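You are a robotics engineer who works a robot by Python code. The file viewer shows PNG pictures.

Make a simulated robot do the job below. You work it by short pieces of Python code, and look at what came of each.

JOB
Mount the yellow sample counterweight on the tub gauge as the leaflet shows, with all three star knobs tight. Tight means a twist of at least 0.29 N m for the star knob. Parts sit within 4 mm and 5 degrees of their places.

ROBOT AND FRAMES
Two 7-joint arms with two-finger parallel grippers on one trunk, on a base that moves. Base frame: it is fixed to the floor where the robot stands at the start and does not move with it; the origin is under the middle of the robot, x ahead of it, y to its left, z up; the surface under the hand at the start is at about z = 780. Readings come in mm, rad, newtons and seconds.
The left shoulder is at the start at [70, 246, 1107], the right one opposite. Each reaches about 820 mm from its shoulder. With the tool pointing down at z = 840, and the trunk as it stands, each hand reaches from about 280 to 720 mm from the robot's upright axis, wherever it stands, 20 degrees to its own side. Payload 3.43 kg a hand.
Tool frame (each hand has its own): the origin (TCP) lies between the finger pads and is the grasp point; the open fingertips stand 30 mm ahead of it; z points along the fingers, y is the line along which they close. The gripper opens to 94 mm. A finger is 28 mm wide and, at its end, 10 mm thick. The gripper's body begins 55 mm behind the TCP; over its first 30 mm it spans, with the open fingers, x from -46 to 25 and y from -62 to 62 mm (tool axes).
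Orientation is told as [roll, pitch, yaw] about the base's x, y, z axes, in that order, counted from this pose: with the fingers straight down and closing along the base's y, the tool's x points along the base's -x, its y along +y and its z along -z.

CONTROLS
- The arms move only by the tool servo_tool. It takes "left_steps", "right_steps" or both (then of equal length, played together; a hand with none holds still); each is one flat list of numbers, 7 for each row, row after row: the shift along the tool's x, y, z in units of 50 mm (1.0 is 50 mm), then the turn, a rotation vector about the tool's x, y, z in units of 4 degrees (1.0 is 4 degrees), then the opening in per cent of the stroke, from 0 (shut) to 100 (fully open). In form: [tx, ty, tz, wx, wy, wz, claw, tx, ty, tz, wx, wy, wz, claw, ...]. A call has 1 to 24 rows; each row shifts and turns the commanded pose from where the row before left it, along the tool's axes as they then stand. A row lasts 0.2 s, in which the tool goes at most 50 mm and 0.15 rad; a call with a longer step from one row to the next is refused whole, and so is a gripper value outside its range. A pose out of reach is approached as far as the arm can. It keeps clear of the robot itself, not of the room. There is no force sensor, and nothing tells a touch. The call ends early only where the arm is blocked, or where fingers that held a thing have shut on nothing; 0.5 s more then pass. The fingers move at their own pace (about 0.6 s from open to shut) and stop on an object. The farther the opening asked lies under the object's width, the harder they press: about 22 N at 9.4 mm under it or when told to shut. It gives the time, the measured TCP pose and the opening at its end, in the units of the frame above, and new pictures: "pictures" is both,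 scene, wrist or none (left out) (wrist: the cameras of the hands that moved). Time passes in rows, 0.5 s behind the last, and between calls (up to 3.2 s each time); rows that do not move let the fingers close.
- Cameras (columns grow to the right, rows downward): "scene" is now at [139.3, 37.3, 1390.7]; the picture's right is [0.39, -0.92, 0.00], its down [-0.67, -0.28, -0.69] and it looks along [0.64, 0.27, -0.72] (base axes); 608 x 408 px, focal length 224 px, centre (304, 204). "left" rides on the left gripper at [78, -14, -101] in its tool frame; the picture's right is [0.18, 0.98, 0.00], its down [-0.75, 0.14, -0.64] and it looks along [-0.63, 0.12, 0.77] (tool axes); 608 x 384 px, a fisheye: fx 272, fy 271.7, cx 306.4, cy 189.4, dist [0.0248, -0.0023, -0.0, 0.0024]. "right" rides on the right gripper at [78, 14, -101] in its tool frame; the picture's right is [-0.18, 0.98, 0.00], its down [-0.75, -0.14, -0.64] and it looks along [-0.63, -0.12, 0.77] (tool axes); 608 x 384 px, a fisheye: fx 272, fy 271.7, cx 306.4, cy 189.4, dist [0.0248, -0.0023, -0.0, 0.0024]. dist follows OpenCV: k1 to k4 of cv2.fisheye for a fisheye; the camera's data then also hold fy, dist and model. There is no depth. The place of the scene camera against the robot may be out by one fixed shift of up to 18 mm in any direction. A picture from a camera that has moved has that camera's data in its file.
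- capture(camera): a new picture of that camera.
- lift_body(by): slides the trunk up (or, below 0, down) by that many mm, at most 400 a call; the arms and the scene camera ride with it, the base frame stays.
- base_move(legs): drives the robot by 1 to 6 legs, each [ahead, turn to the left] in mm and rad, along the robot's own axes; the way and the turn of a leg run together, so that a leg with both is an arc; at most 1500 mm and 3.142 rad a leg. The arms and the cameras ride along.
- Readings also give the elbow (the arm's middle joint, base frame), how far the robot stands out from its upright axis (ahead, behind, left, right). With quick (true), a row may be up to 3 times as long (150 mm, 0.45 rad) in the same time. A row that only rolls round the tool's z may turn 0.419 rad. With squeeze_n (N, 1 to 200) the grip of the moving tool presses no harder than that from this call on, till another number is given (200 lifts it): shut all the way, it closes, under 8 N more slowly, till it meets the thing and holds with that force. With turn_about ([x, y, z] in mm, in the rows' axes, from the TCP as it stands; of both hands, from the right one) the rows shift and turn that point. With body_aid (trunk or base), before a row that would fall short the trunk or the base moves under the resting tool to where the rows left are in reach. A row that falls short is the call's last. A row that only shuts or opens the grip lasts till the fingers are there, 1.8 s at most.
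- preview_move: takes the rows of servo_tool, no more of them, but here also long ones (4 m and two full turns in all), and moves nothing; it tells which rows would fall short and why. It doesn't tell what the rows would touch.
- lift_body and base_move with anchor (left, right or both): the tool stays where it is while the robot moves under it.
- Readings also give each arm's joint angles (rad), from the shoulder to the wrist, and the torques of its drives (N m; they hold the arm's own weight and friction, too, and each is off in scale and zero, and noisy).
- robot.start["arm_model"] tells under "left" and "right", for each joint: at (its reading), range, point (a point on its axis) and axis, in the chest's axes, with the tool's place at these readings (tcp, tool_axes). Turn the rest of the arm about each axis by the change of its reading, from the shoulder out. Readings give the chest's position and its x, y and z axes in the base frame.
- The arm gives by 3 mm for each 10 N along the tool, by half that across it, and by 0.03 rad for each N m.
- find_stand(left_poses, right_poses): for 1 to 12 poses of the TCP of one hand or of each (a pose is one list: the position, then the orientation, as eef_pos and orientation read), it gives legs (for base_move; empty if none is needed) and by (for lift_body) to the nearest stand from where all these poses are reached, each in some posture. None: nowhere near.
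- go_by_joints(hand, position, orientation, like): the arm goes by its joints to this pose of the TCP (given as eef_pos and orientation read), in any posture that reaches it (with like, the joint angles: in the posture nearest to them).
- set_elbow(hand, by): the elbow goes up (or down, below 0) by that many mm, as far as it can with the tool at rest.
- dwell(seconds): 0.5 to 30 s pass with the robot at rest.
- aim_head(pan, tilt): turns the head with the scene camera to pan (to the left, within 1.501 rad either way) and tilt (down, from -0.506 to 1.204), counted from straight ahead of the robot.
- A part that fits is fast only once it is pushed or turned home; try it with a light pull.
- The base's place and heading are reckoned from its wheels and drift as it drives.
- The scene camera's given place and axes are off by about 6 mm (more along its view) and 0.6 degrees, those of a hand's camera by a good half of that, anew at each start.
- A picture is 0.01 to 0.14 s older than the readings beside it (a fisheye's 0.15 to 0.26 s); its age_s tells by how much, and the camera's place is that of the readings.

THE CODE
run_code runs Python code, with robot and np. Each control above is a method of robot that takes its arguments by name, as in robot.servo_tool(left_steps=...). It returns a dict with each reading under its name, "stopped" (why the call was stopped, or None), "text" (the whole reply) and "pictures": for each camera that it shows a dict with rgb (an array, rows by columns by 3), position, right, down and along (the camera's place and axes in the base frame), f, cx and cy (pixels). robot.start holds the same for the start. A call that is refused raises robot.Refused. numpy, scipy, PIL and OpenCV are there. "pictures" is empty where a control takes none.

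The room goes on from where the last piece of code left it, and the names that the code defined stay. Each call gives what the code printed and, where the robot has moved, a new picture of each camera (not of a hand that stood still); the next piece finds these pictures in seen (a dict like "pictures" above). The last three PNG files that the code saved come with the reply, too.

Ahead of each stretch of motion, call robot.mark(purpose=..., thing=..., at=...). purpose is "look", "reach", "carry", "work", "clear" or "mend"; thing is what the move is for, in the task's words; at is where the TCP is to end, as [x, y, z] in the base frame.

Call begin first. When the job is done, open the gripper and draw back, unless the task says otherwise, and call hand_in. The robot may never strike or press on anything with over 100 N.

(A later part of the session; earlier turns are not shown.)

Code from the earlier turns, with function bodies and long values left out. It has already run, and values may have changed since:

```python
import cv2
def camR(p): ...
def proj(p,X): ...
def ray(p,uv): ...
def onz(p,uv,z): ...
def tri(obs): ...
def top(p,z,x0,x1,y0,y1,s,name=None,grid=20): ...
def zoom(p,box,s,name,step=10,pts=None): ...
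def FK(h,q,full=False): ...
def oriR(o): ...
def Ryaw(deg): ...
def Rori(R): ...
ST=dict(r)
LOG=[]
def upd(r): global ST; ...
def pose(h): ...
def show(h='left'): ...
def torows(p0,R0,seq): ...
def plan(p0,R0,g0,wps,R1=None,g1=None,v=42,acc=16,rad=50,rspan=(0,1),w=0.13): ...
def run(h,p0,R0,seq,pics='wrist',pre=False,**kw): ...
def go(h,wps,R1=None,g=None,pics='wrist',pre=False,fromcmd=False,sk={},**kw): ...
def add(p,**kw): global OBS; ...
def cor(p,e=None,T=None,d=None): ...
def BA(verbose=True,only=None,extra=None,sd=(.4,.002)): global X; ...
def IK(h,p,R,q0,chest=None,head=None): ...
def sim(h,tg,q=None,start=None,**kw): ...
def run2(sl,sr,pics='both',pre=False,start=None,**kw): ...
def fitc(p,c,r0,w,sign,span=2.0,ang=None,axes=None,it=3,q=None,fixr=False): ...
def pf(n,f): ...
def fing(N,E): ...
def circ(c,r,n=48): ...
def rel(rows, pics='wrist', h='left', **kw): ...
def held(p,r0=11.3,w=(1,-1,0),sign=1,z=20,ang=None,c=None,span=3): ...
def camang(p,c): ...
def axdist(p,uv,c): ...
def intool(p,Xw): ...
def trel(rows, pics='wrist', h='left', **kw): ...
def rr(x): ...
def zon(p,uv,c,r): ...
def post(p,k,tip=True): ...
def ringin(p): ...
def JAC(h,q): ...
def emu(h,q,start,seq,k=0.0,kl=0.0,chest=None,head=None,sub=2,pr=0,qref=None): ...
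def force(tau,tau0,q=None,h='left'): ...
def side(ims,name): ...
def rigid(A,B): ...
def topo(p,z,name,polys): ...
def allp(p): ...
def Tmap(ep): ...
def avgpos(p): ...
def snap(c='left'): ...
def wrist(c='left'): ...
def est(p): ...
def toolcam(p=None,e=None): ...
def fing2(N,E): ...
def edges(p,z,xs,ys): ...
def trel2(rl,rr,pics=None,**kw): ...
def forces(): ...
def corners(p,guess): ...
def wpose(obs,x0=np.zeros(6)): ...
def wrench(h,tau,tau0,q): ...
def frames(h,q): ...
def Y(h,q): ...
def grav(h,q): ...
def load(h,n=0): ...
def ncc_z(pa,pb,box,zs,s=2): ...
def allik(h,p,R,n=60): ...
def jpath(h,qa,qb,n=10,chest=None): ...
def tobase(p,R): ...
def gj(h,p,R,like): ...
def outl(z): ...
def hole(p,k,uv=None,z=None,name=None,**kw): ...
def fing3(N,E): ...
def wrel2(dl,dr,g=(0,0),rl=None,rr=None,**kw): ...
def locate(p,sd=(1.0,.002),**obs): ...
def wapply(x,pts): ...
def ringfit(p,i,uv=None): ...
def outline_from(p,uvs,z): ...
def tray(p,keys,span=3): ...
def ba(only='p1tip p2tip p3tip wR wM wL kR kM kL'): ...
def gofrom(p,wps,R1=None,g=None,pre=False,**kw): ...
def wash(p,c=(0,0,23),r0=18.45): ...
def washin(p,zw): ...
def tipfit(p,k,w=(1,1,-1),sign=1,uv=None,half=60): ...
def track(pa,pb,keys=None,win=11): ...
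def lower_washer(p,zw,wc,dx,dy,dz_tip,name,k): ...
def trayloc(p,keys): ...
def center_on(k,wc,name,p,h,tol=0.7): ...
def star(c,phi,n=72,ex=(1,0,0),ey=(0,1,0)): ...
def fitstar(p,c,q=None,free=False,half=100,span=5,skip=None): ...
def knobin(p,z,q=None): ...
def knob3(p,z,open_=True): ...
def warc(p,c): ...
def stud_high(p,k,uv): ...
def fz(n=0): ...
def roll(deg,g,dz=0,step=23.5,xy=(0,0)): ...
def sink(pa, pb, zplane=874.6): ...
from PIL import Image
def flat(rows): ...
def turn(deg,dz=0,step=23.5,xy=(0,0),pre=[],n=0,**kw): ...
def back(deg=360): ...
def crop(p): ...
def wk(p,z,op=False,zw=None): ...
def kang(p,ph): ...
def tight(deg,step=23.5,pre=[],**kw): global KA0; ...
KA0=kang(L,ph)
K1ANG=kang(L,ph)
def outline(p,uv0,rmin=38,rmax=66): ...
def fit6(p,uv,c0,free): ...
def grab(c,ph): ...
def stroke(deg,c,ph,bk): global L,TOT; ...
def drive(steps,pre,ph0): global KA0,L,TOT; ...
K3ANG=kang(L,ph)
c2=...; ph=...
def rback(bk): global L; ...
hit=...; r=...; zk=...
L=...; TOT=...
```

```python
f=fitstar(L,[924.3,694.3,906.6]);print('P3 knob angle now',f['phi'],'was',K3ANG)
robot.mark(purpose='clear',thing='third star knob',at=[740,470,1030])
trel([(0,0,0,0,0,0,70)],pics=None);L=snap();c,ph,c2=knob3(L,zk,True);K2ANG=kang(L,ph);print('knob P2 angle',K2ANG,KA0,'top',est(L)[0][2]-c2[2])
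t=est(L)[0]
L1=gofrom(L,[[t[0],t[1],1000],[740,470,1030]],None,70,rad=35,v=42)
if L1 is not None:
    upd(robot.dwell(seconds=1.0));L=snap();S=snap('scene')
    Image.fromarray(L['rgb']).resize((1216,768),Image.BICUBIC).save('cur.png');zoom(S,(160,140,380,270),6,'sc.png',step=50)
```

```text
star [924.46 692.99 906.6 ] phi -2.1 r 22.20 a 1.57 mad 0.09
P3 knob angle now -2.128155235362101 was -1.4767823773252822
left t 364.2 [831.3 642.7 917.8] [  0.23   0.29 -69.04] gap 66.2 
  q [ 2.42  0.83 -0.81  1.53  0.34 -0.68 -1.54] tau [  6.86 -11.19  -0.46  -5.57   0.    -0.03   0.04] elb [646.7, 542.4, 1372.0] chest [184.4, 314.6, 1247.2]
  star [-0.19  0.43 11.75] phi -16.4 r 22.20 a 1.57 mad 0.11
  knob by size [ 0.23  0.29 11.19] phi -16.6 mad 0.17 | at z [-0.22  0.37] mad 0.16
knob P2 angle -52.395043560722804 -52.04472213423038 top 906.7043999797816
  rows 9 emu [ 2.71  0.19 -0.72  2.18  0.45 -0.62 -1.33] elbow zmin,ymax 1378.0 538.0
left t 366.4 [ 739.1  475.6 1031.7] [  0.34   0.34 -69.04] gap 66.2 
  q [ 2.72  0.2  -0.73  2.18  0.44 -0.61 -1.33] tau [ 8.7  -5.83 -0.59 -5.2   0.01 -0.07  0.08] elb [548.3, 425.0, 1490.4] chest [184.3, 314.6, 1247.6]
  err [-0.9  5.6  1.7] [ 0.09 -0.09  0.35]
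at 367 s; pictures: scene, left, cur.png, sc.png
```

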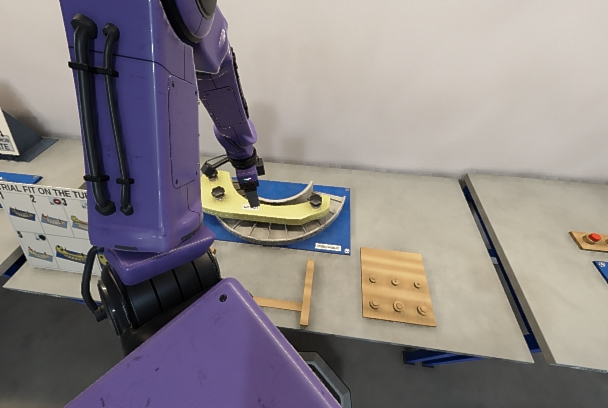

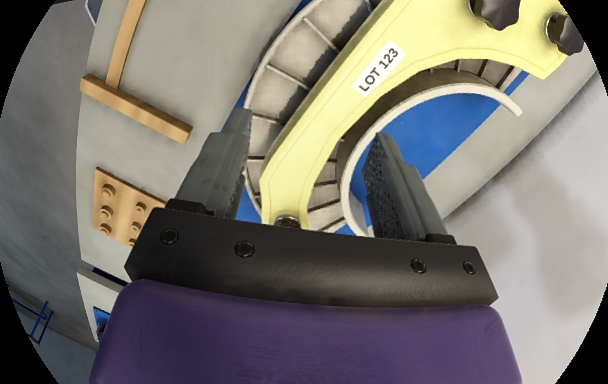

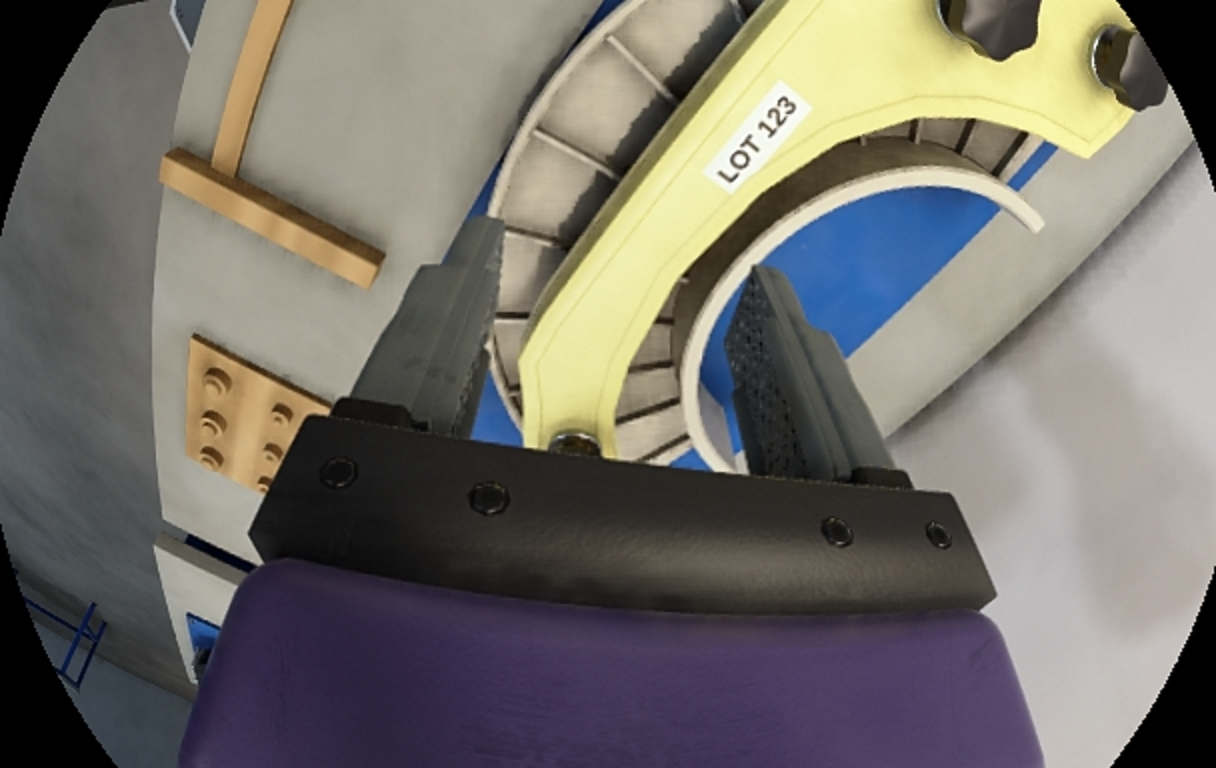

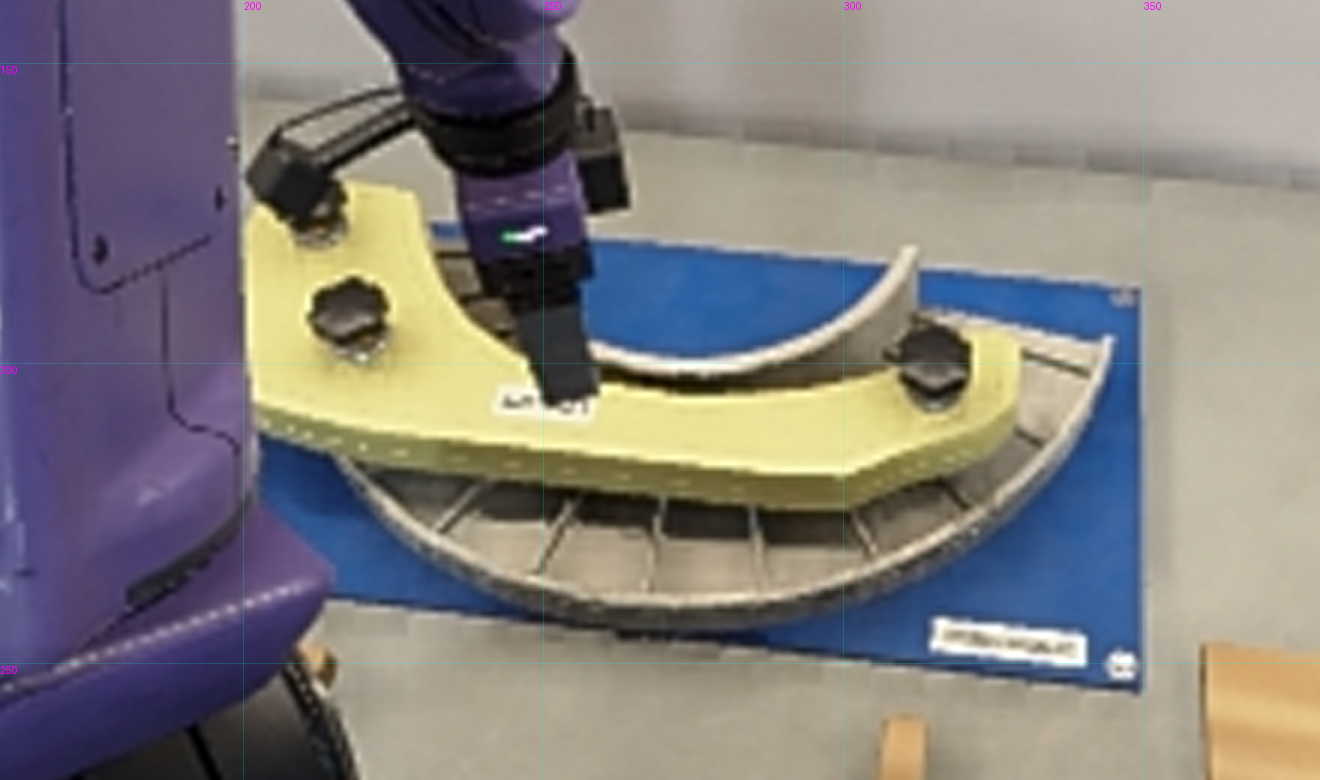

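```python
import os
print(sorted(os.listdir('.')))
for nm,p in (('scene',S),):
    q=cor(p);c=onz(q,(315.3,199.2),906.5);f=fitstar(p,c,span=7);print(nm,'knob 1 angle',f['phi'],'was',(K1ANG+30)%60-30)
    c=onz(q,(217.5,191.2),906.5);f=fitstar(p,c,span=7);print(nm,'knob P2 angle',f['phi'],'was',(K2ANG+30)%60-30)
pics={k:v for k,v in globals().items() if isinstance(v,dict) and 'rgb' in v and 'position' in v}
best=[]
for k,p in pics.items():
    try:
        P=np.array([[533,816,778],[684,803,1042],[700,1150,1042],[550,1160,778]],float);uv=proj(p,P)
        if ((P-p['position'])@p['along']).min()>0 and uv.min()>-15 and uv[:,0].max()<620 and uv[:,1].max()<420: best.append((cv2.contourArea(uv.astype('float32')),k,uv))
    except Exception as e: pass
best.sort(key=lambda b:-b[0]);print([(round(b[0]),b[1],pics[b[1]].get('cam')) for b in best[:6]])
if best:
    uv=best[0][2];x0,y0=np.maximum(uv.min(0)-40,0);x1,y1=uv.max(0)+40
    zoom(pics[best[0][1]],(int(x0),int(y0),int(min(x1,608)),int(min(y1,408))),4,'leaf_last.png',step=200)
```

```text
['.link', '.mark', '.new', '.shown', 'a.png', 'b.png', 'c.png', 'cmp.png', 'cmp2.png', 'cmp3.png', 'cur.png', 'k1.png', 'now.json', 'pics', 'printed.txt', 'sc.png', 'z.png']
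  star [820.56 282.15 906.5 ] phi 1.1 r 22.20 a 1.57 mad 0.43
scene knob 1 angle 1.0986738810213978 was 0.051218834941039404
  star [832.14 636.91 906.5 ] phi 8.3 r 22.20 a 1.57 mad 0.51
scene knob P2 angle 8.304759678888722 was 7.604956439277196
[(21559, 'L32', 'left'), (19727, 'L33', 'left'), (17606, 'L34', 'left'), (16851, 'L36', 'left'), (16634, 'L35', 'left'), (10722, 'S5', 'scene')]
at 367 s; pictures: leaf_last.png
```

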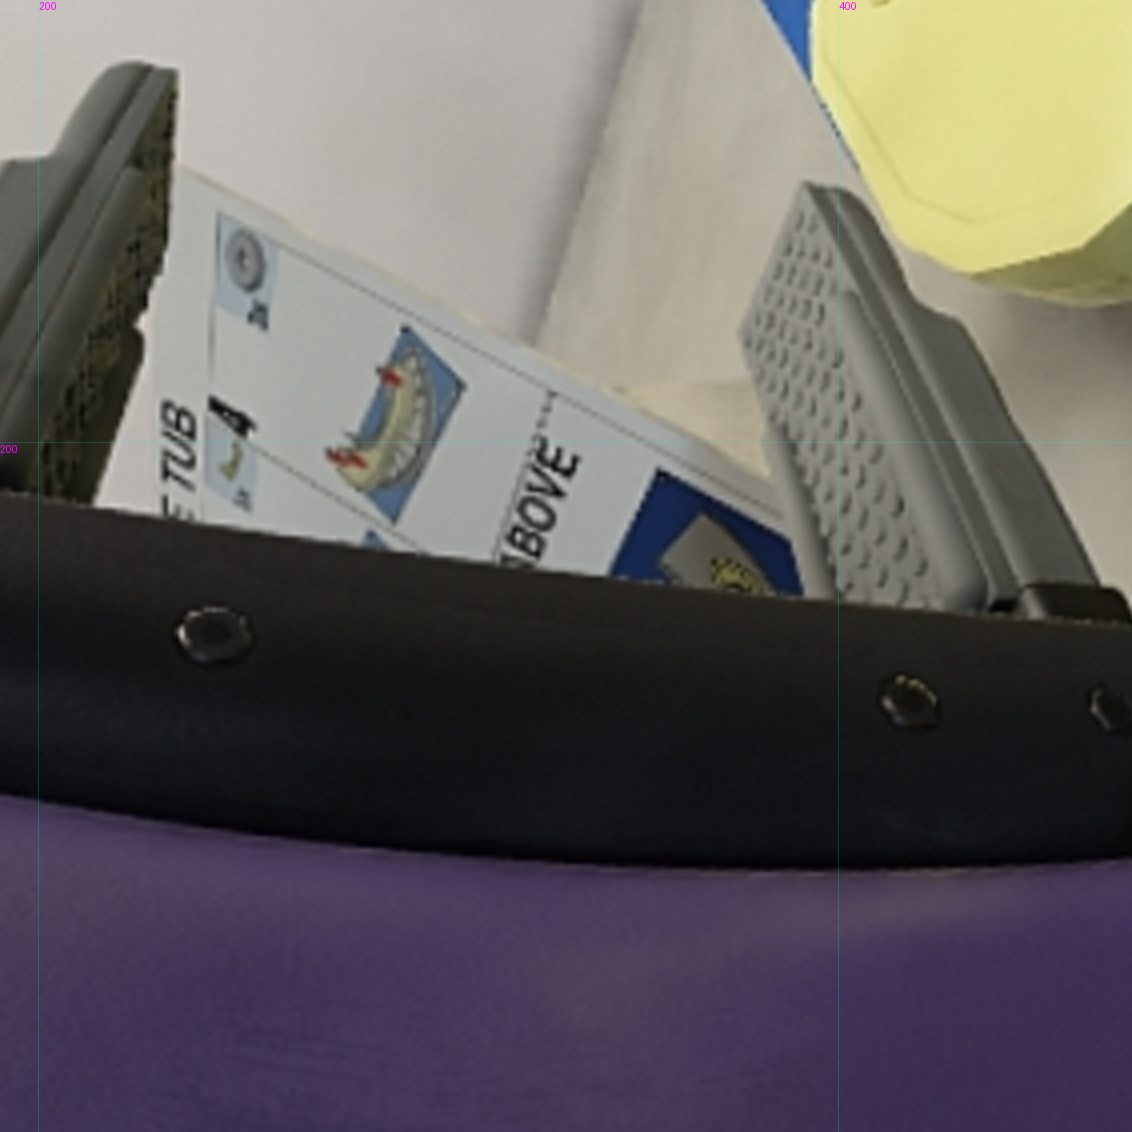

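```python
sc=[b for b in best if pics[b[1]].get('cam','scene')=='scene'];print([(round(b[0]),b[1]) for b in sc])
ims=[];seen_pos=[]
for a,k,uv in sc:
    key=tuple(np.round(uv[0]/8))
    if key in seen_pos: continue
    seen_pos.append(key);x0,y0=np.maximum(uv.min(0)-[130,25],0);x1,y1=uv.max(0)+25
    ims.append(zoom(pics[k],(int(x0),int(y0),int(min(x1,608)),int(min(y1,408))),5,None,step=400))
for i,im in enumerate(ims[:3]): im.save('leaf%d.png'%i)
```

```text
[(10722, 'S5'), (10700, 'S4'), (10699, 'S3'), (10165, 'Sb'), (10155, 'S16'), (9660, 'S8'), (9629, 'S7'), (8666, 'q'), (8457, 'S14'), (8445, 'S12'), (8445, 'S13'), (8434, 'S11'), (8351, 'S10'), (8336, 'S15'), (8053, 'p'), (8053, 'S'), (7071, 'S9'), (5540, 'S6'), (4435, 'S0')]
at 367 s; pictures: leaf0.png, leaf1.png, leaf2.png
```

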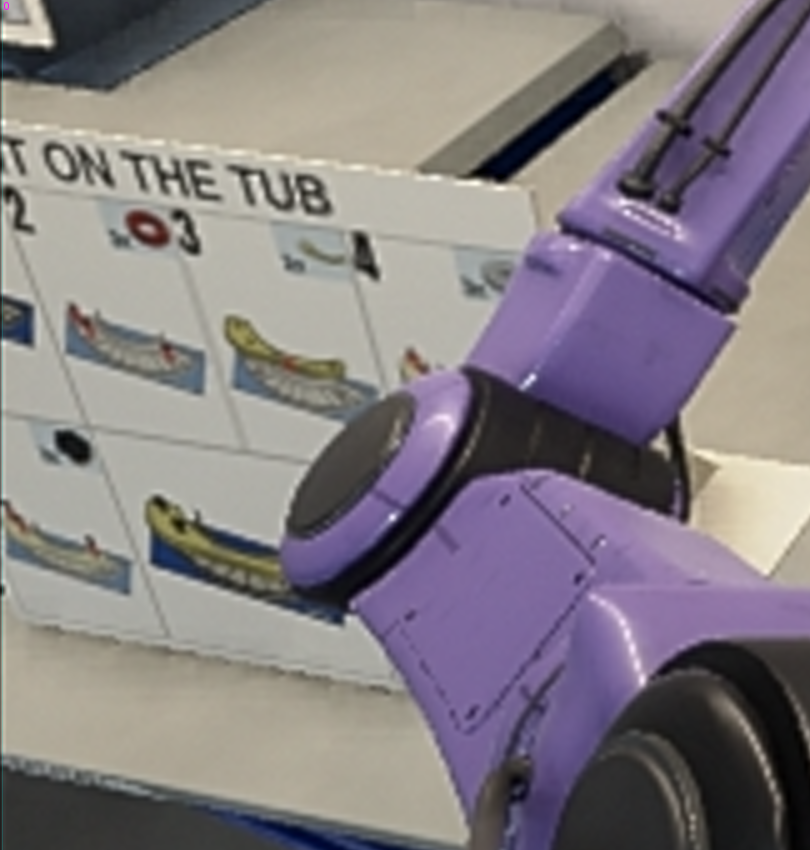

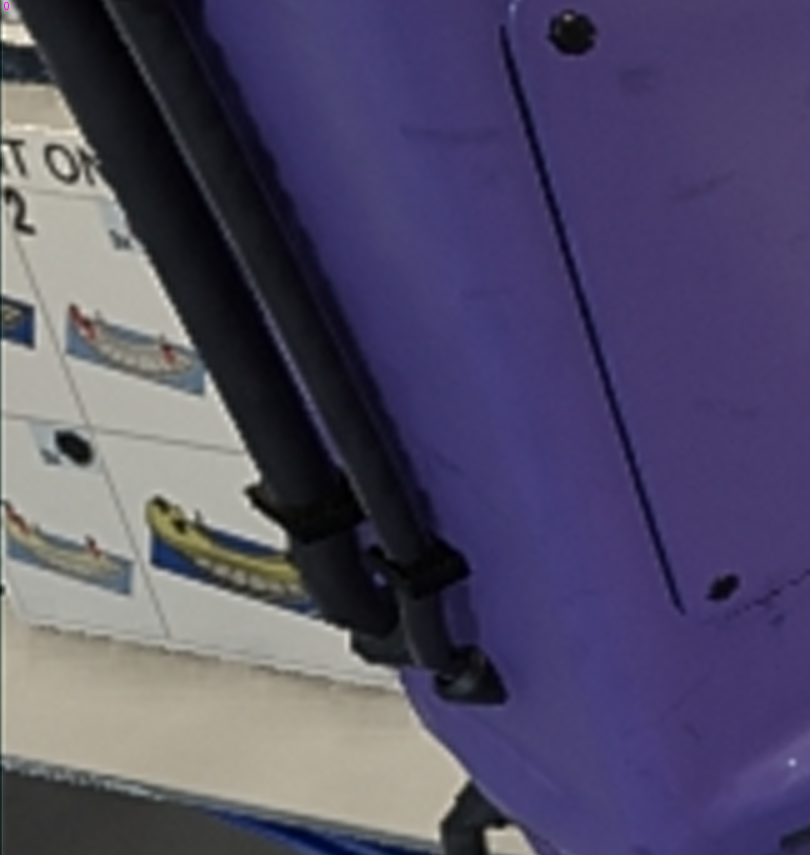

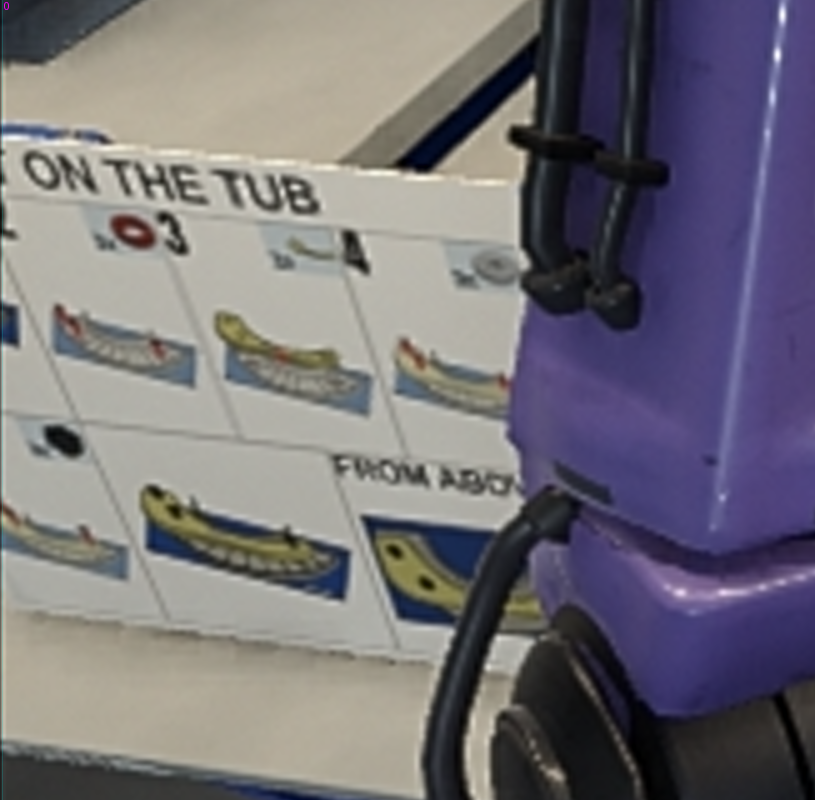

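Request:
hand_in()

```text
Handed in.
```

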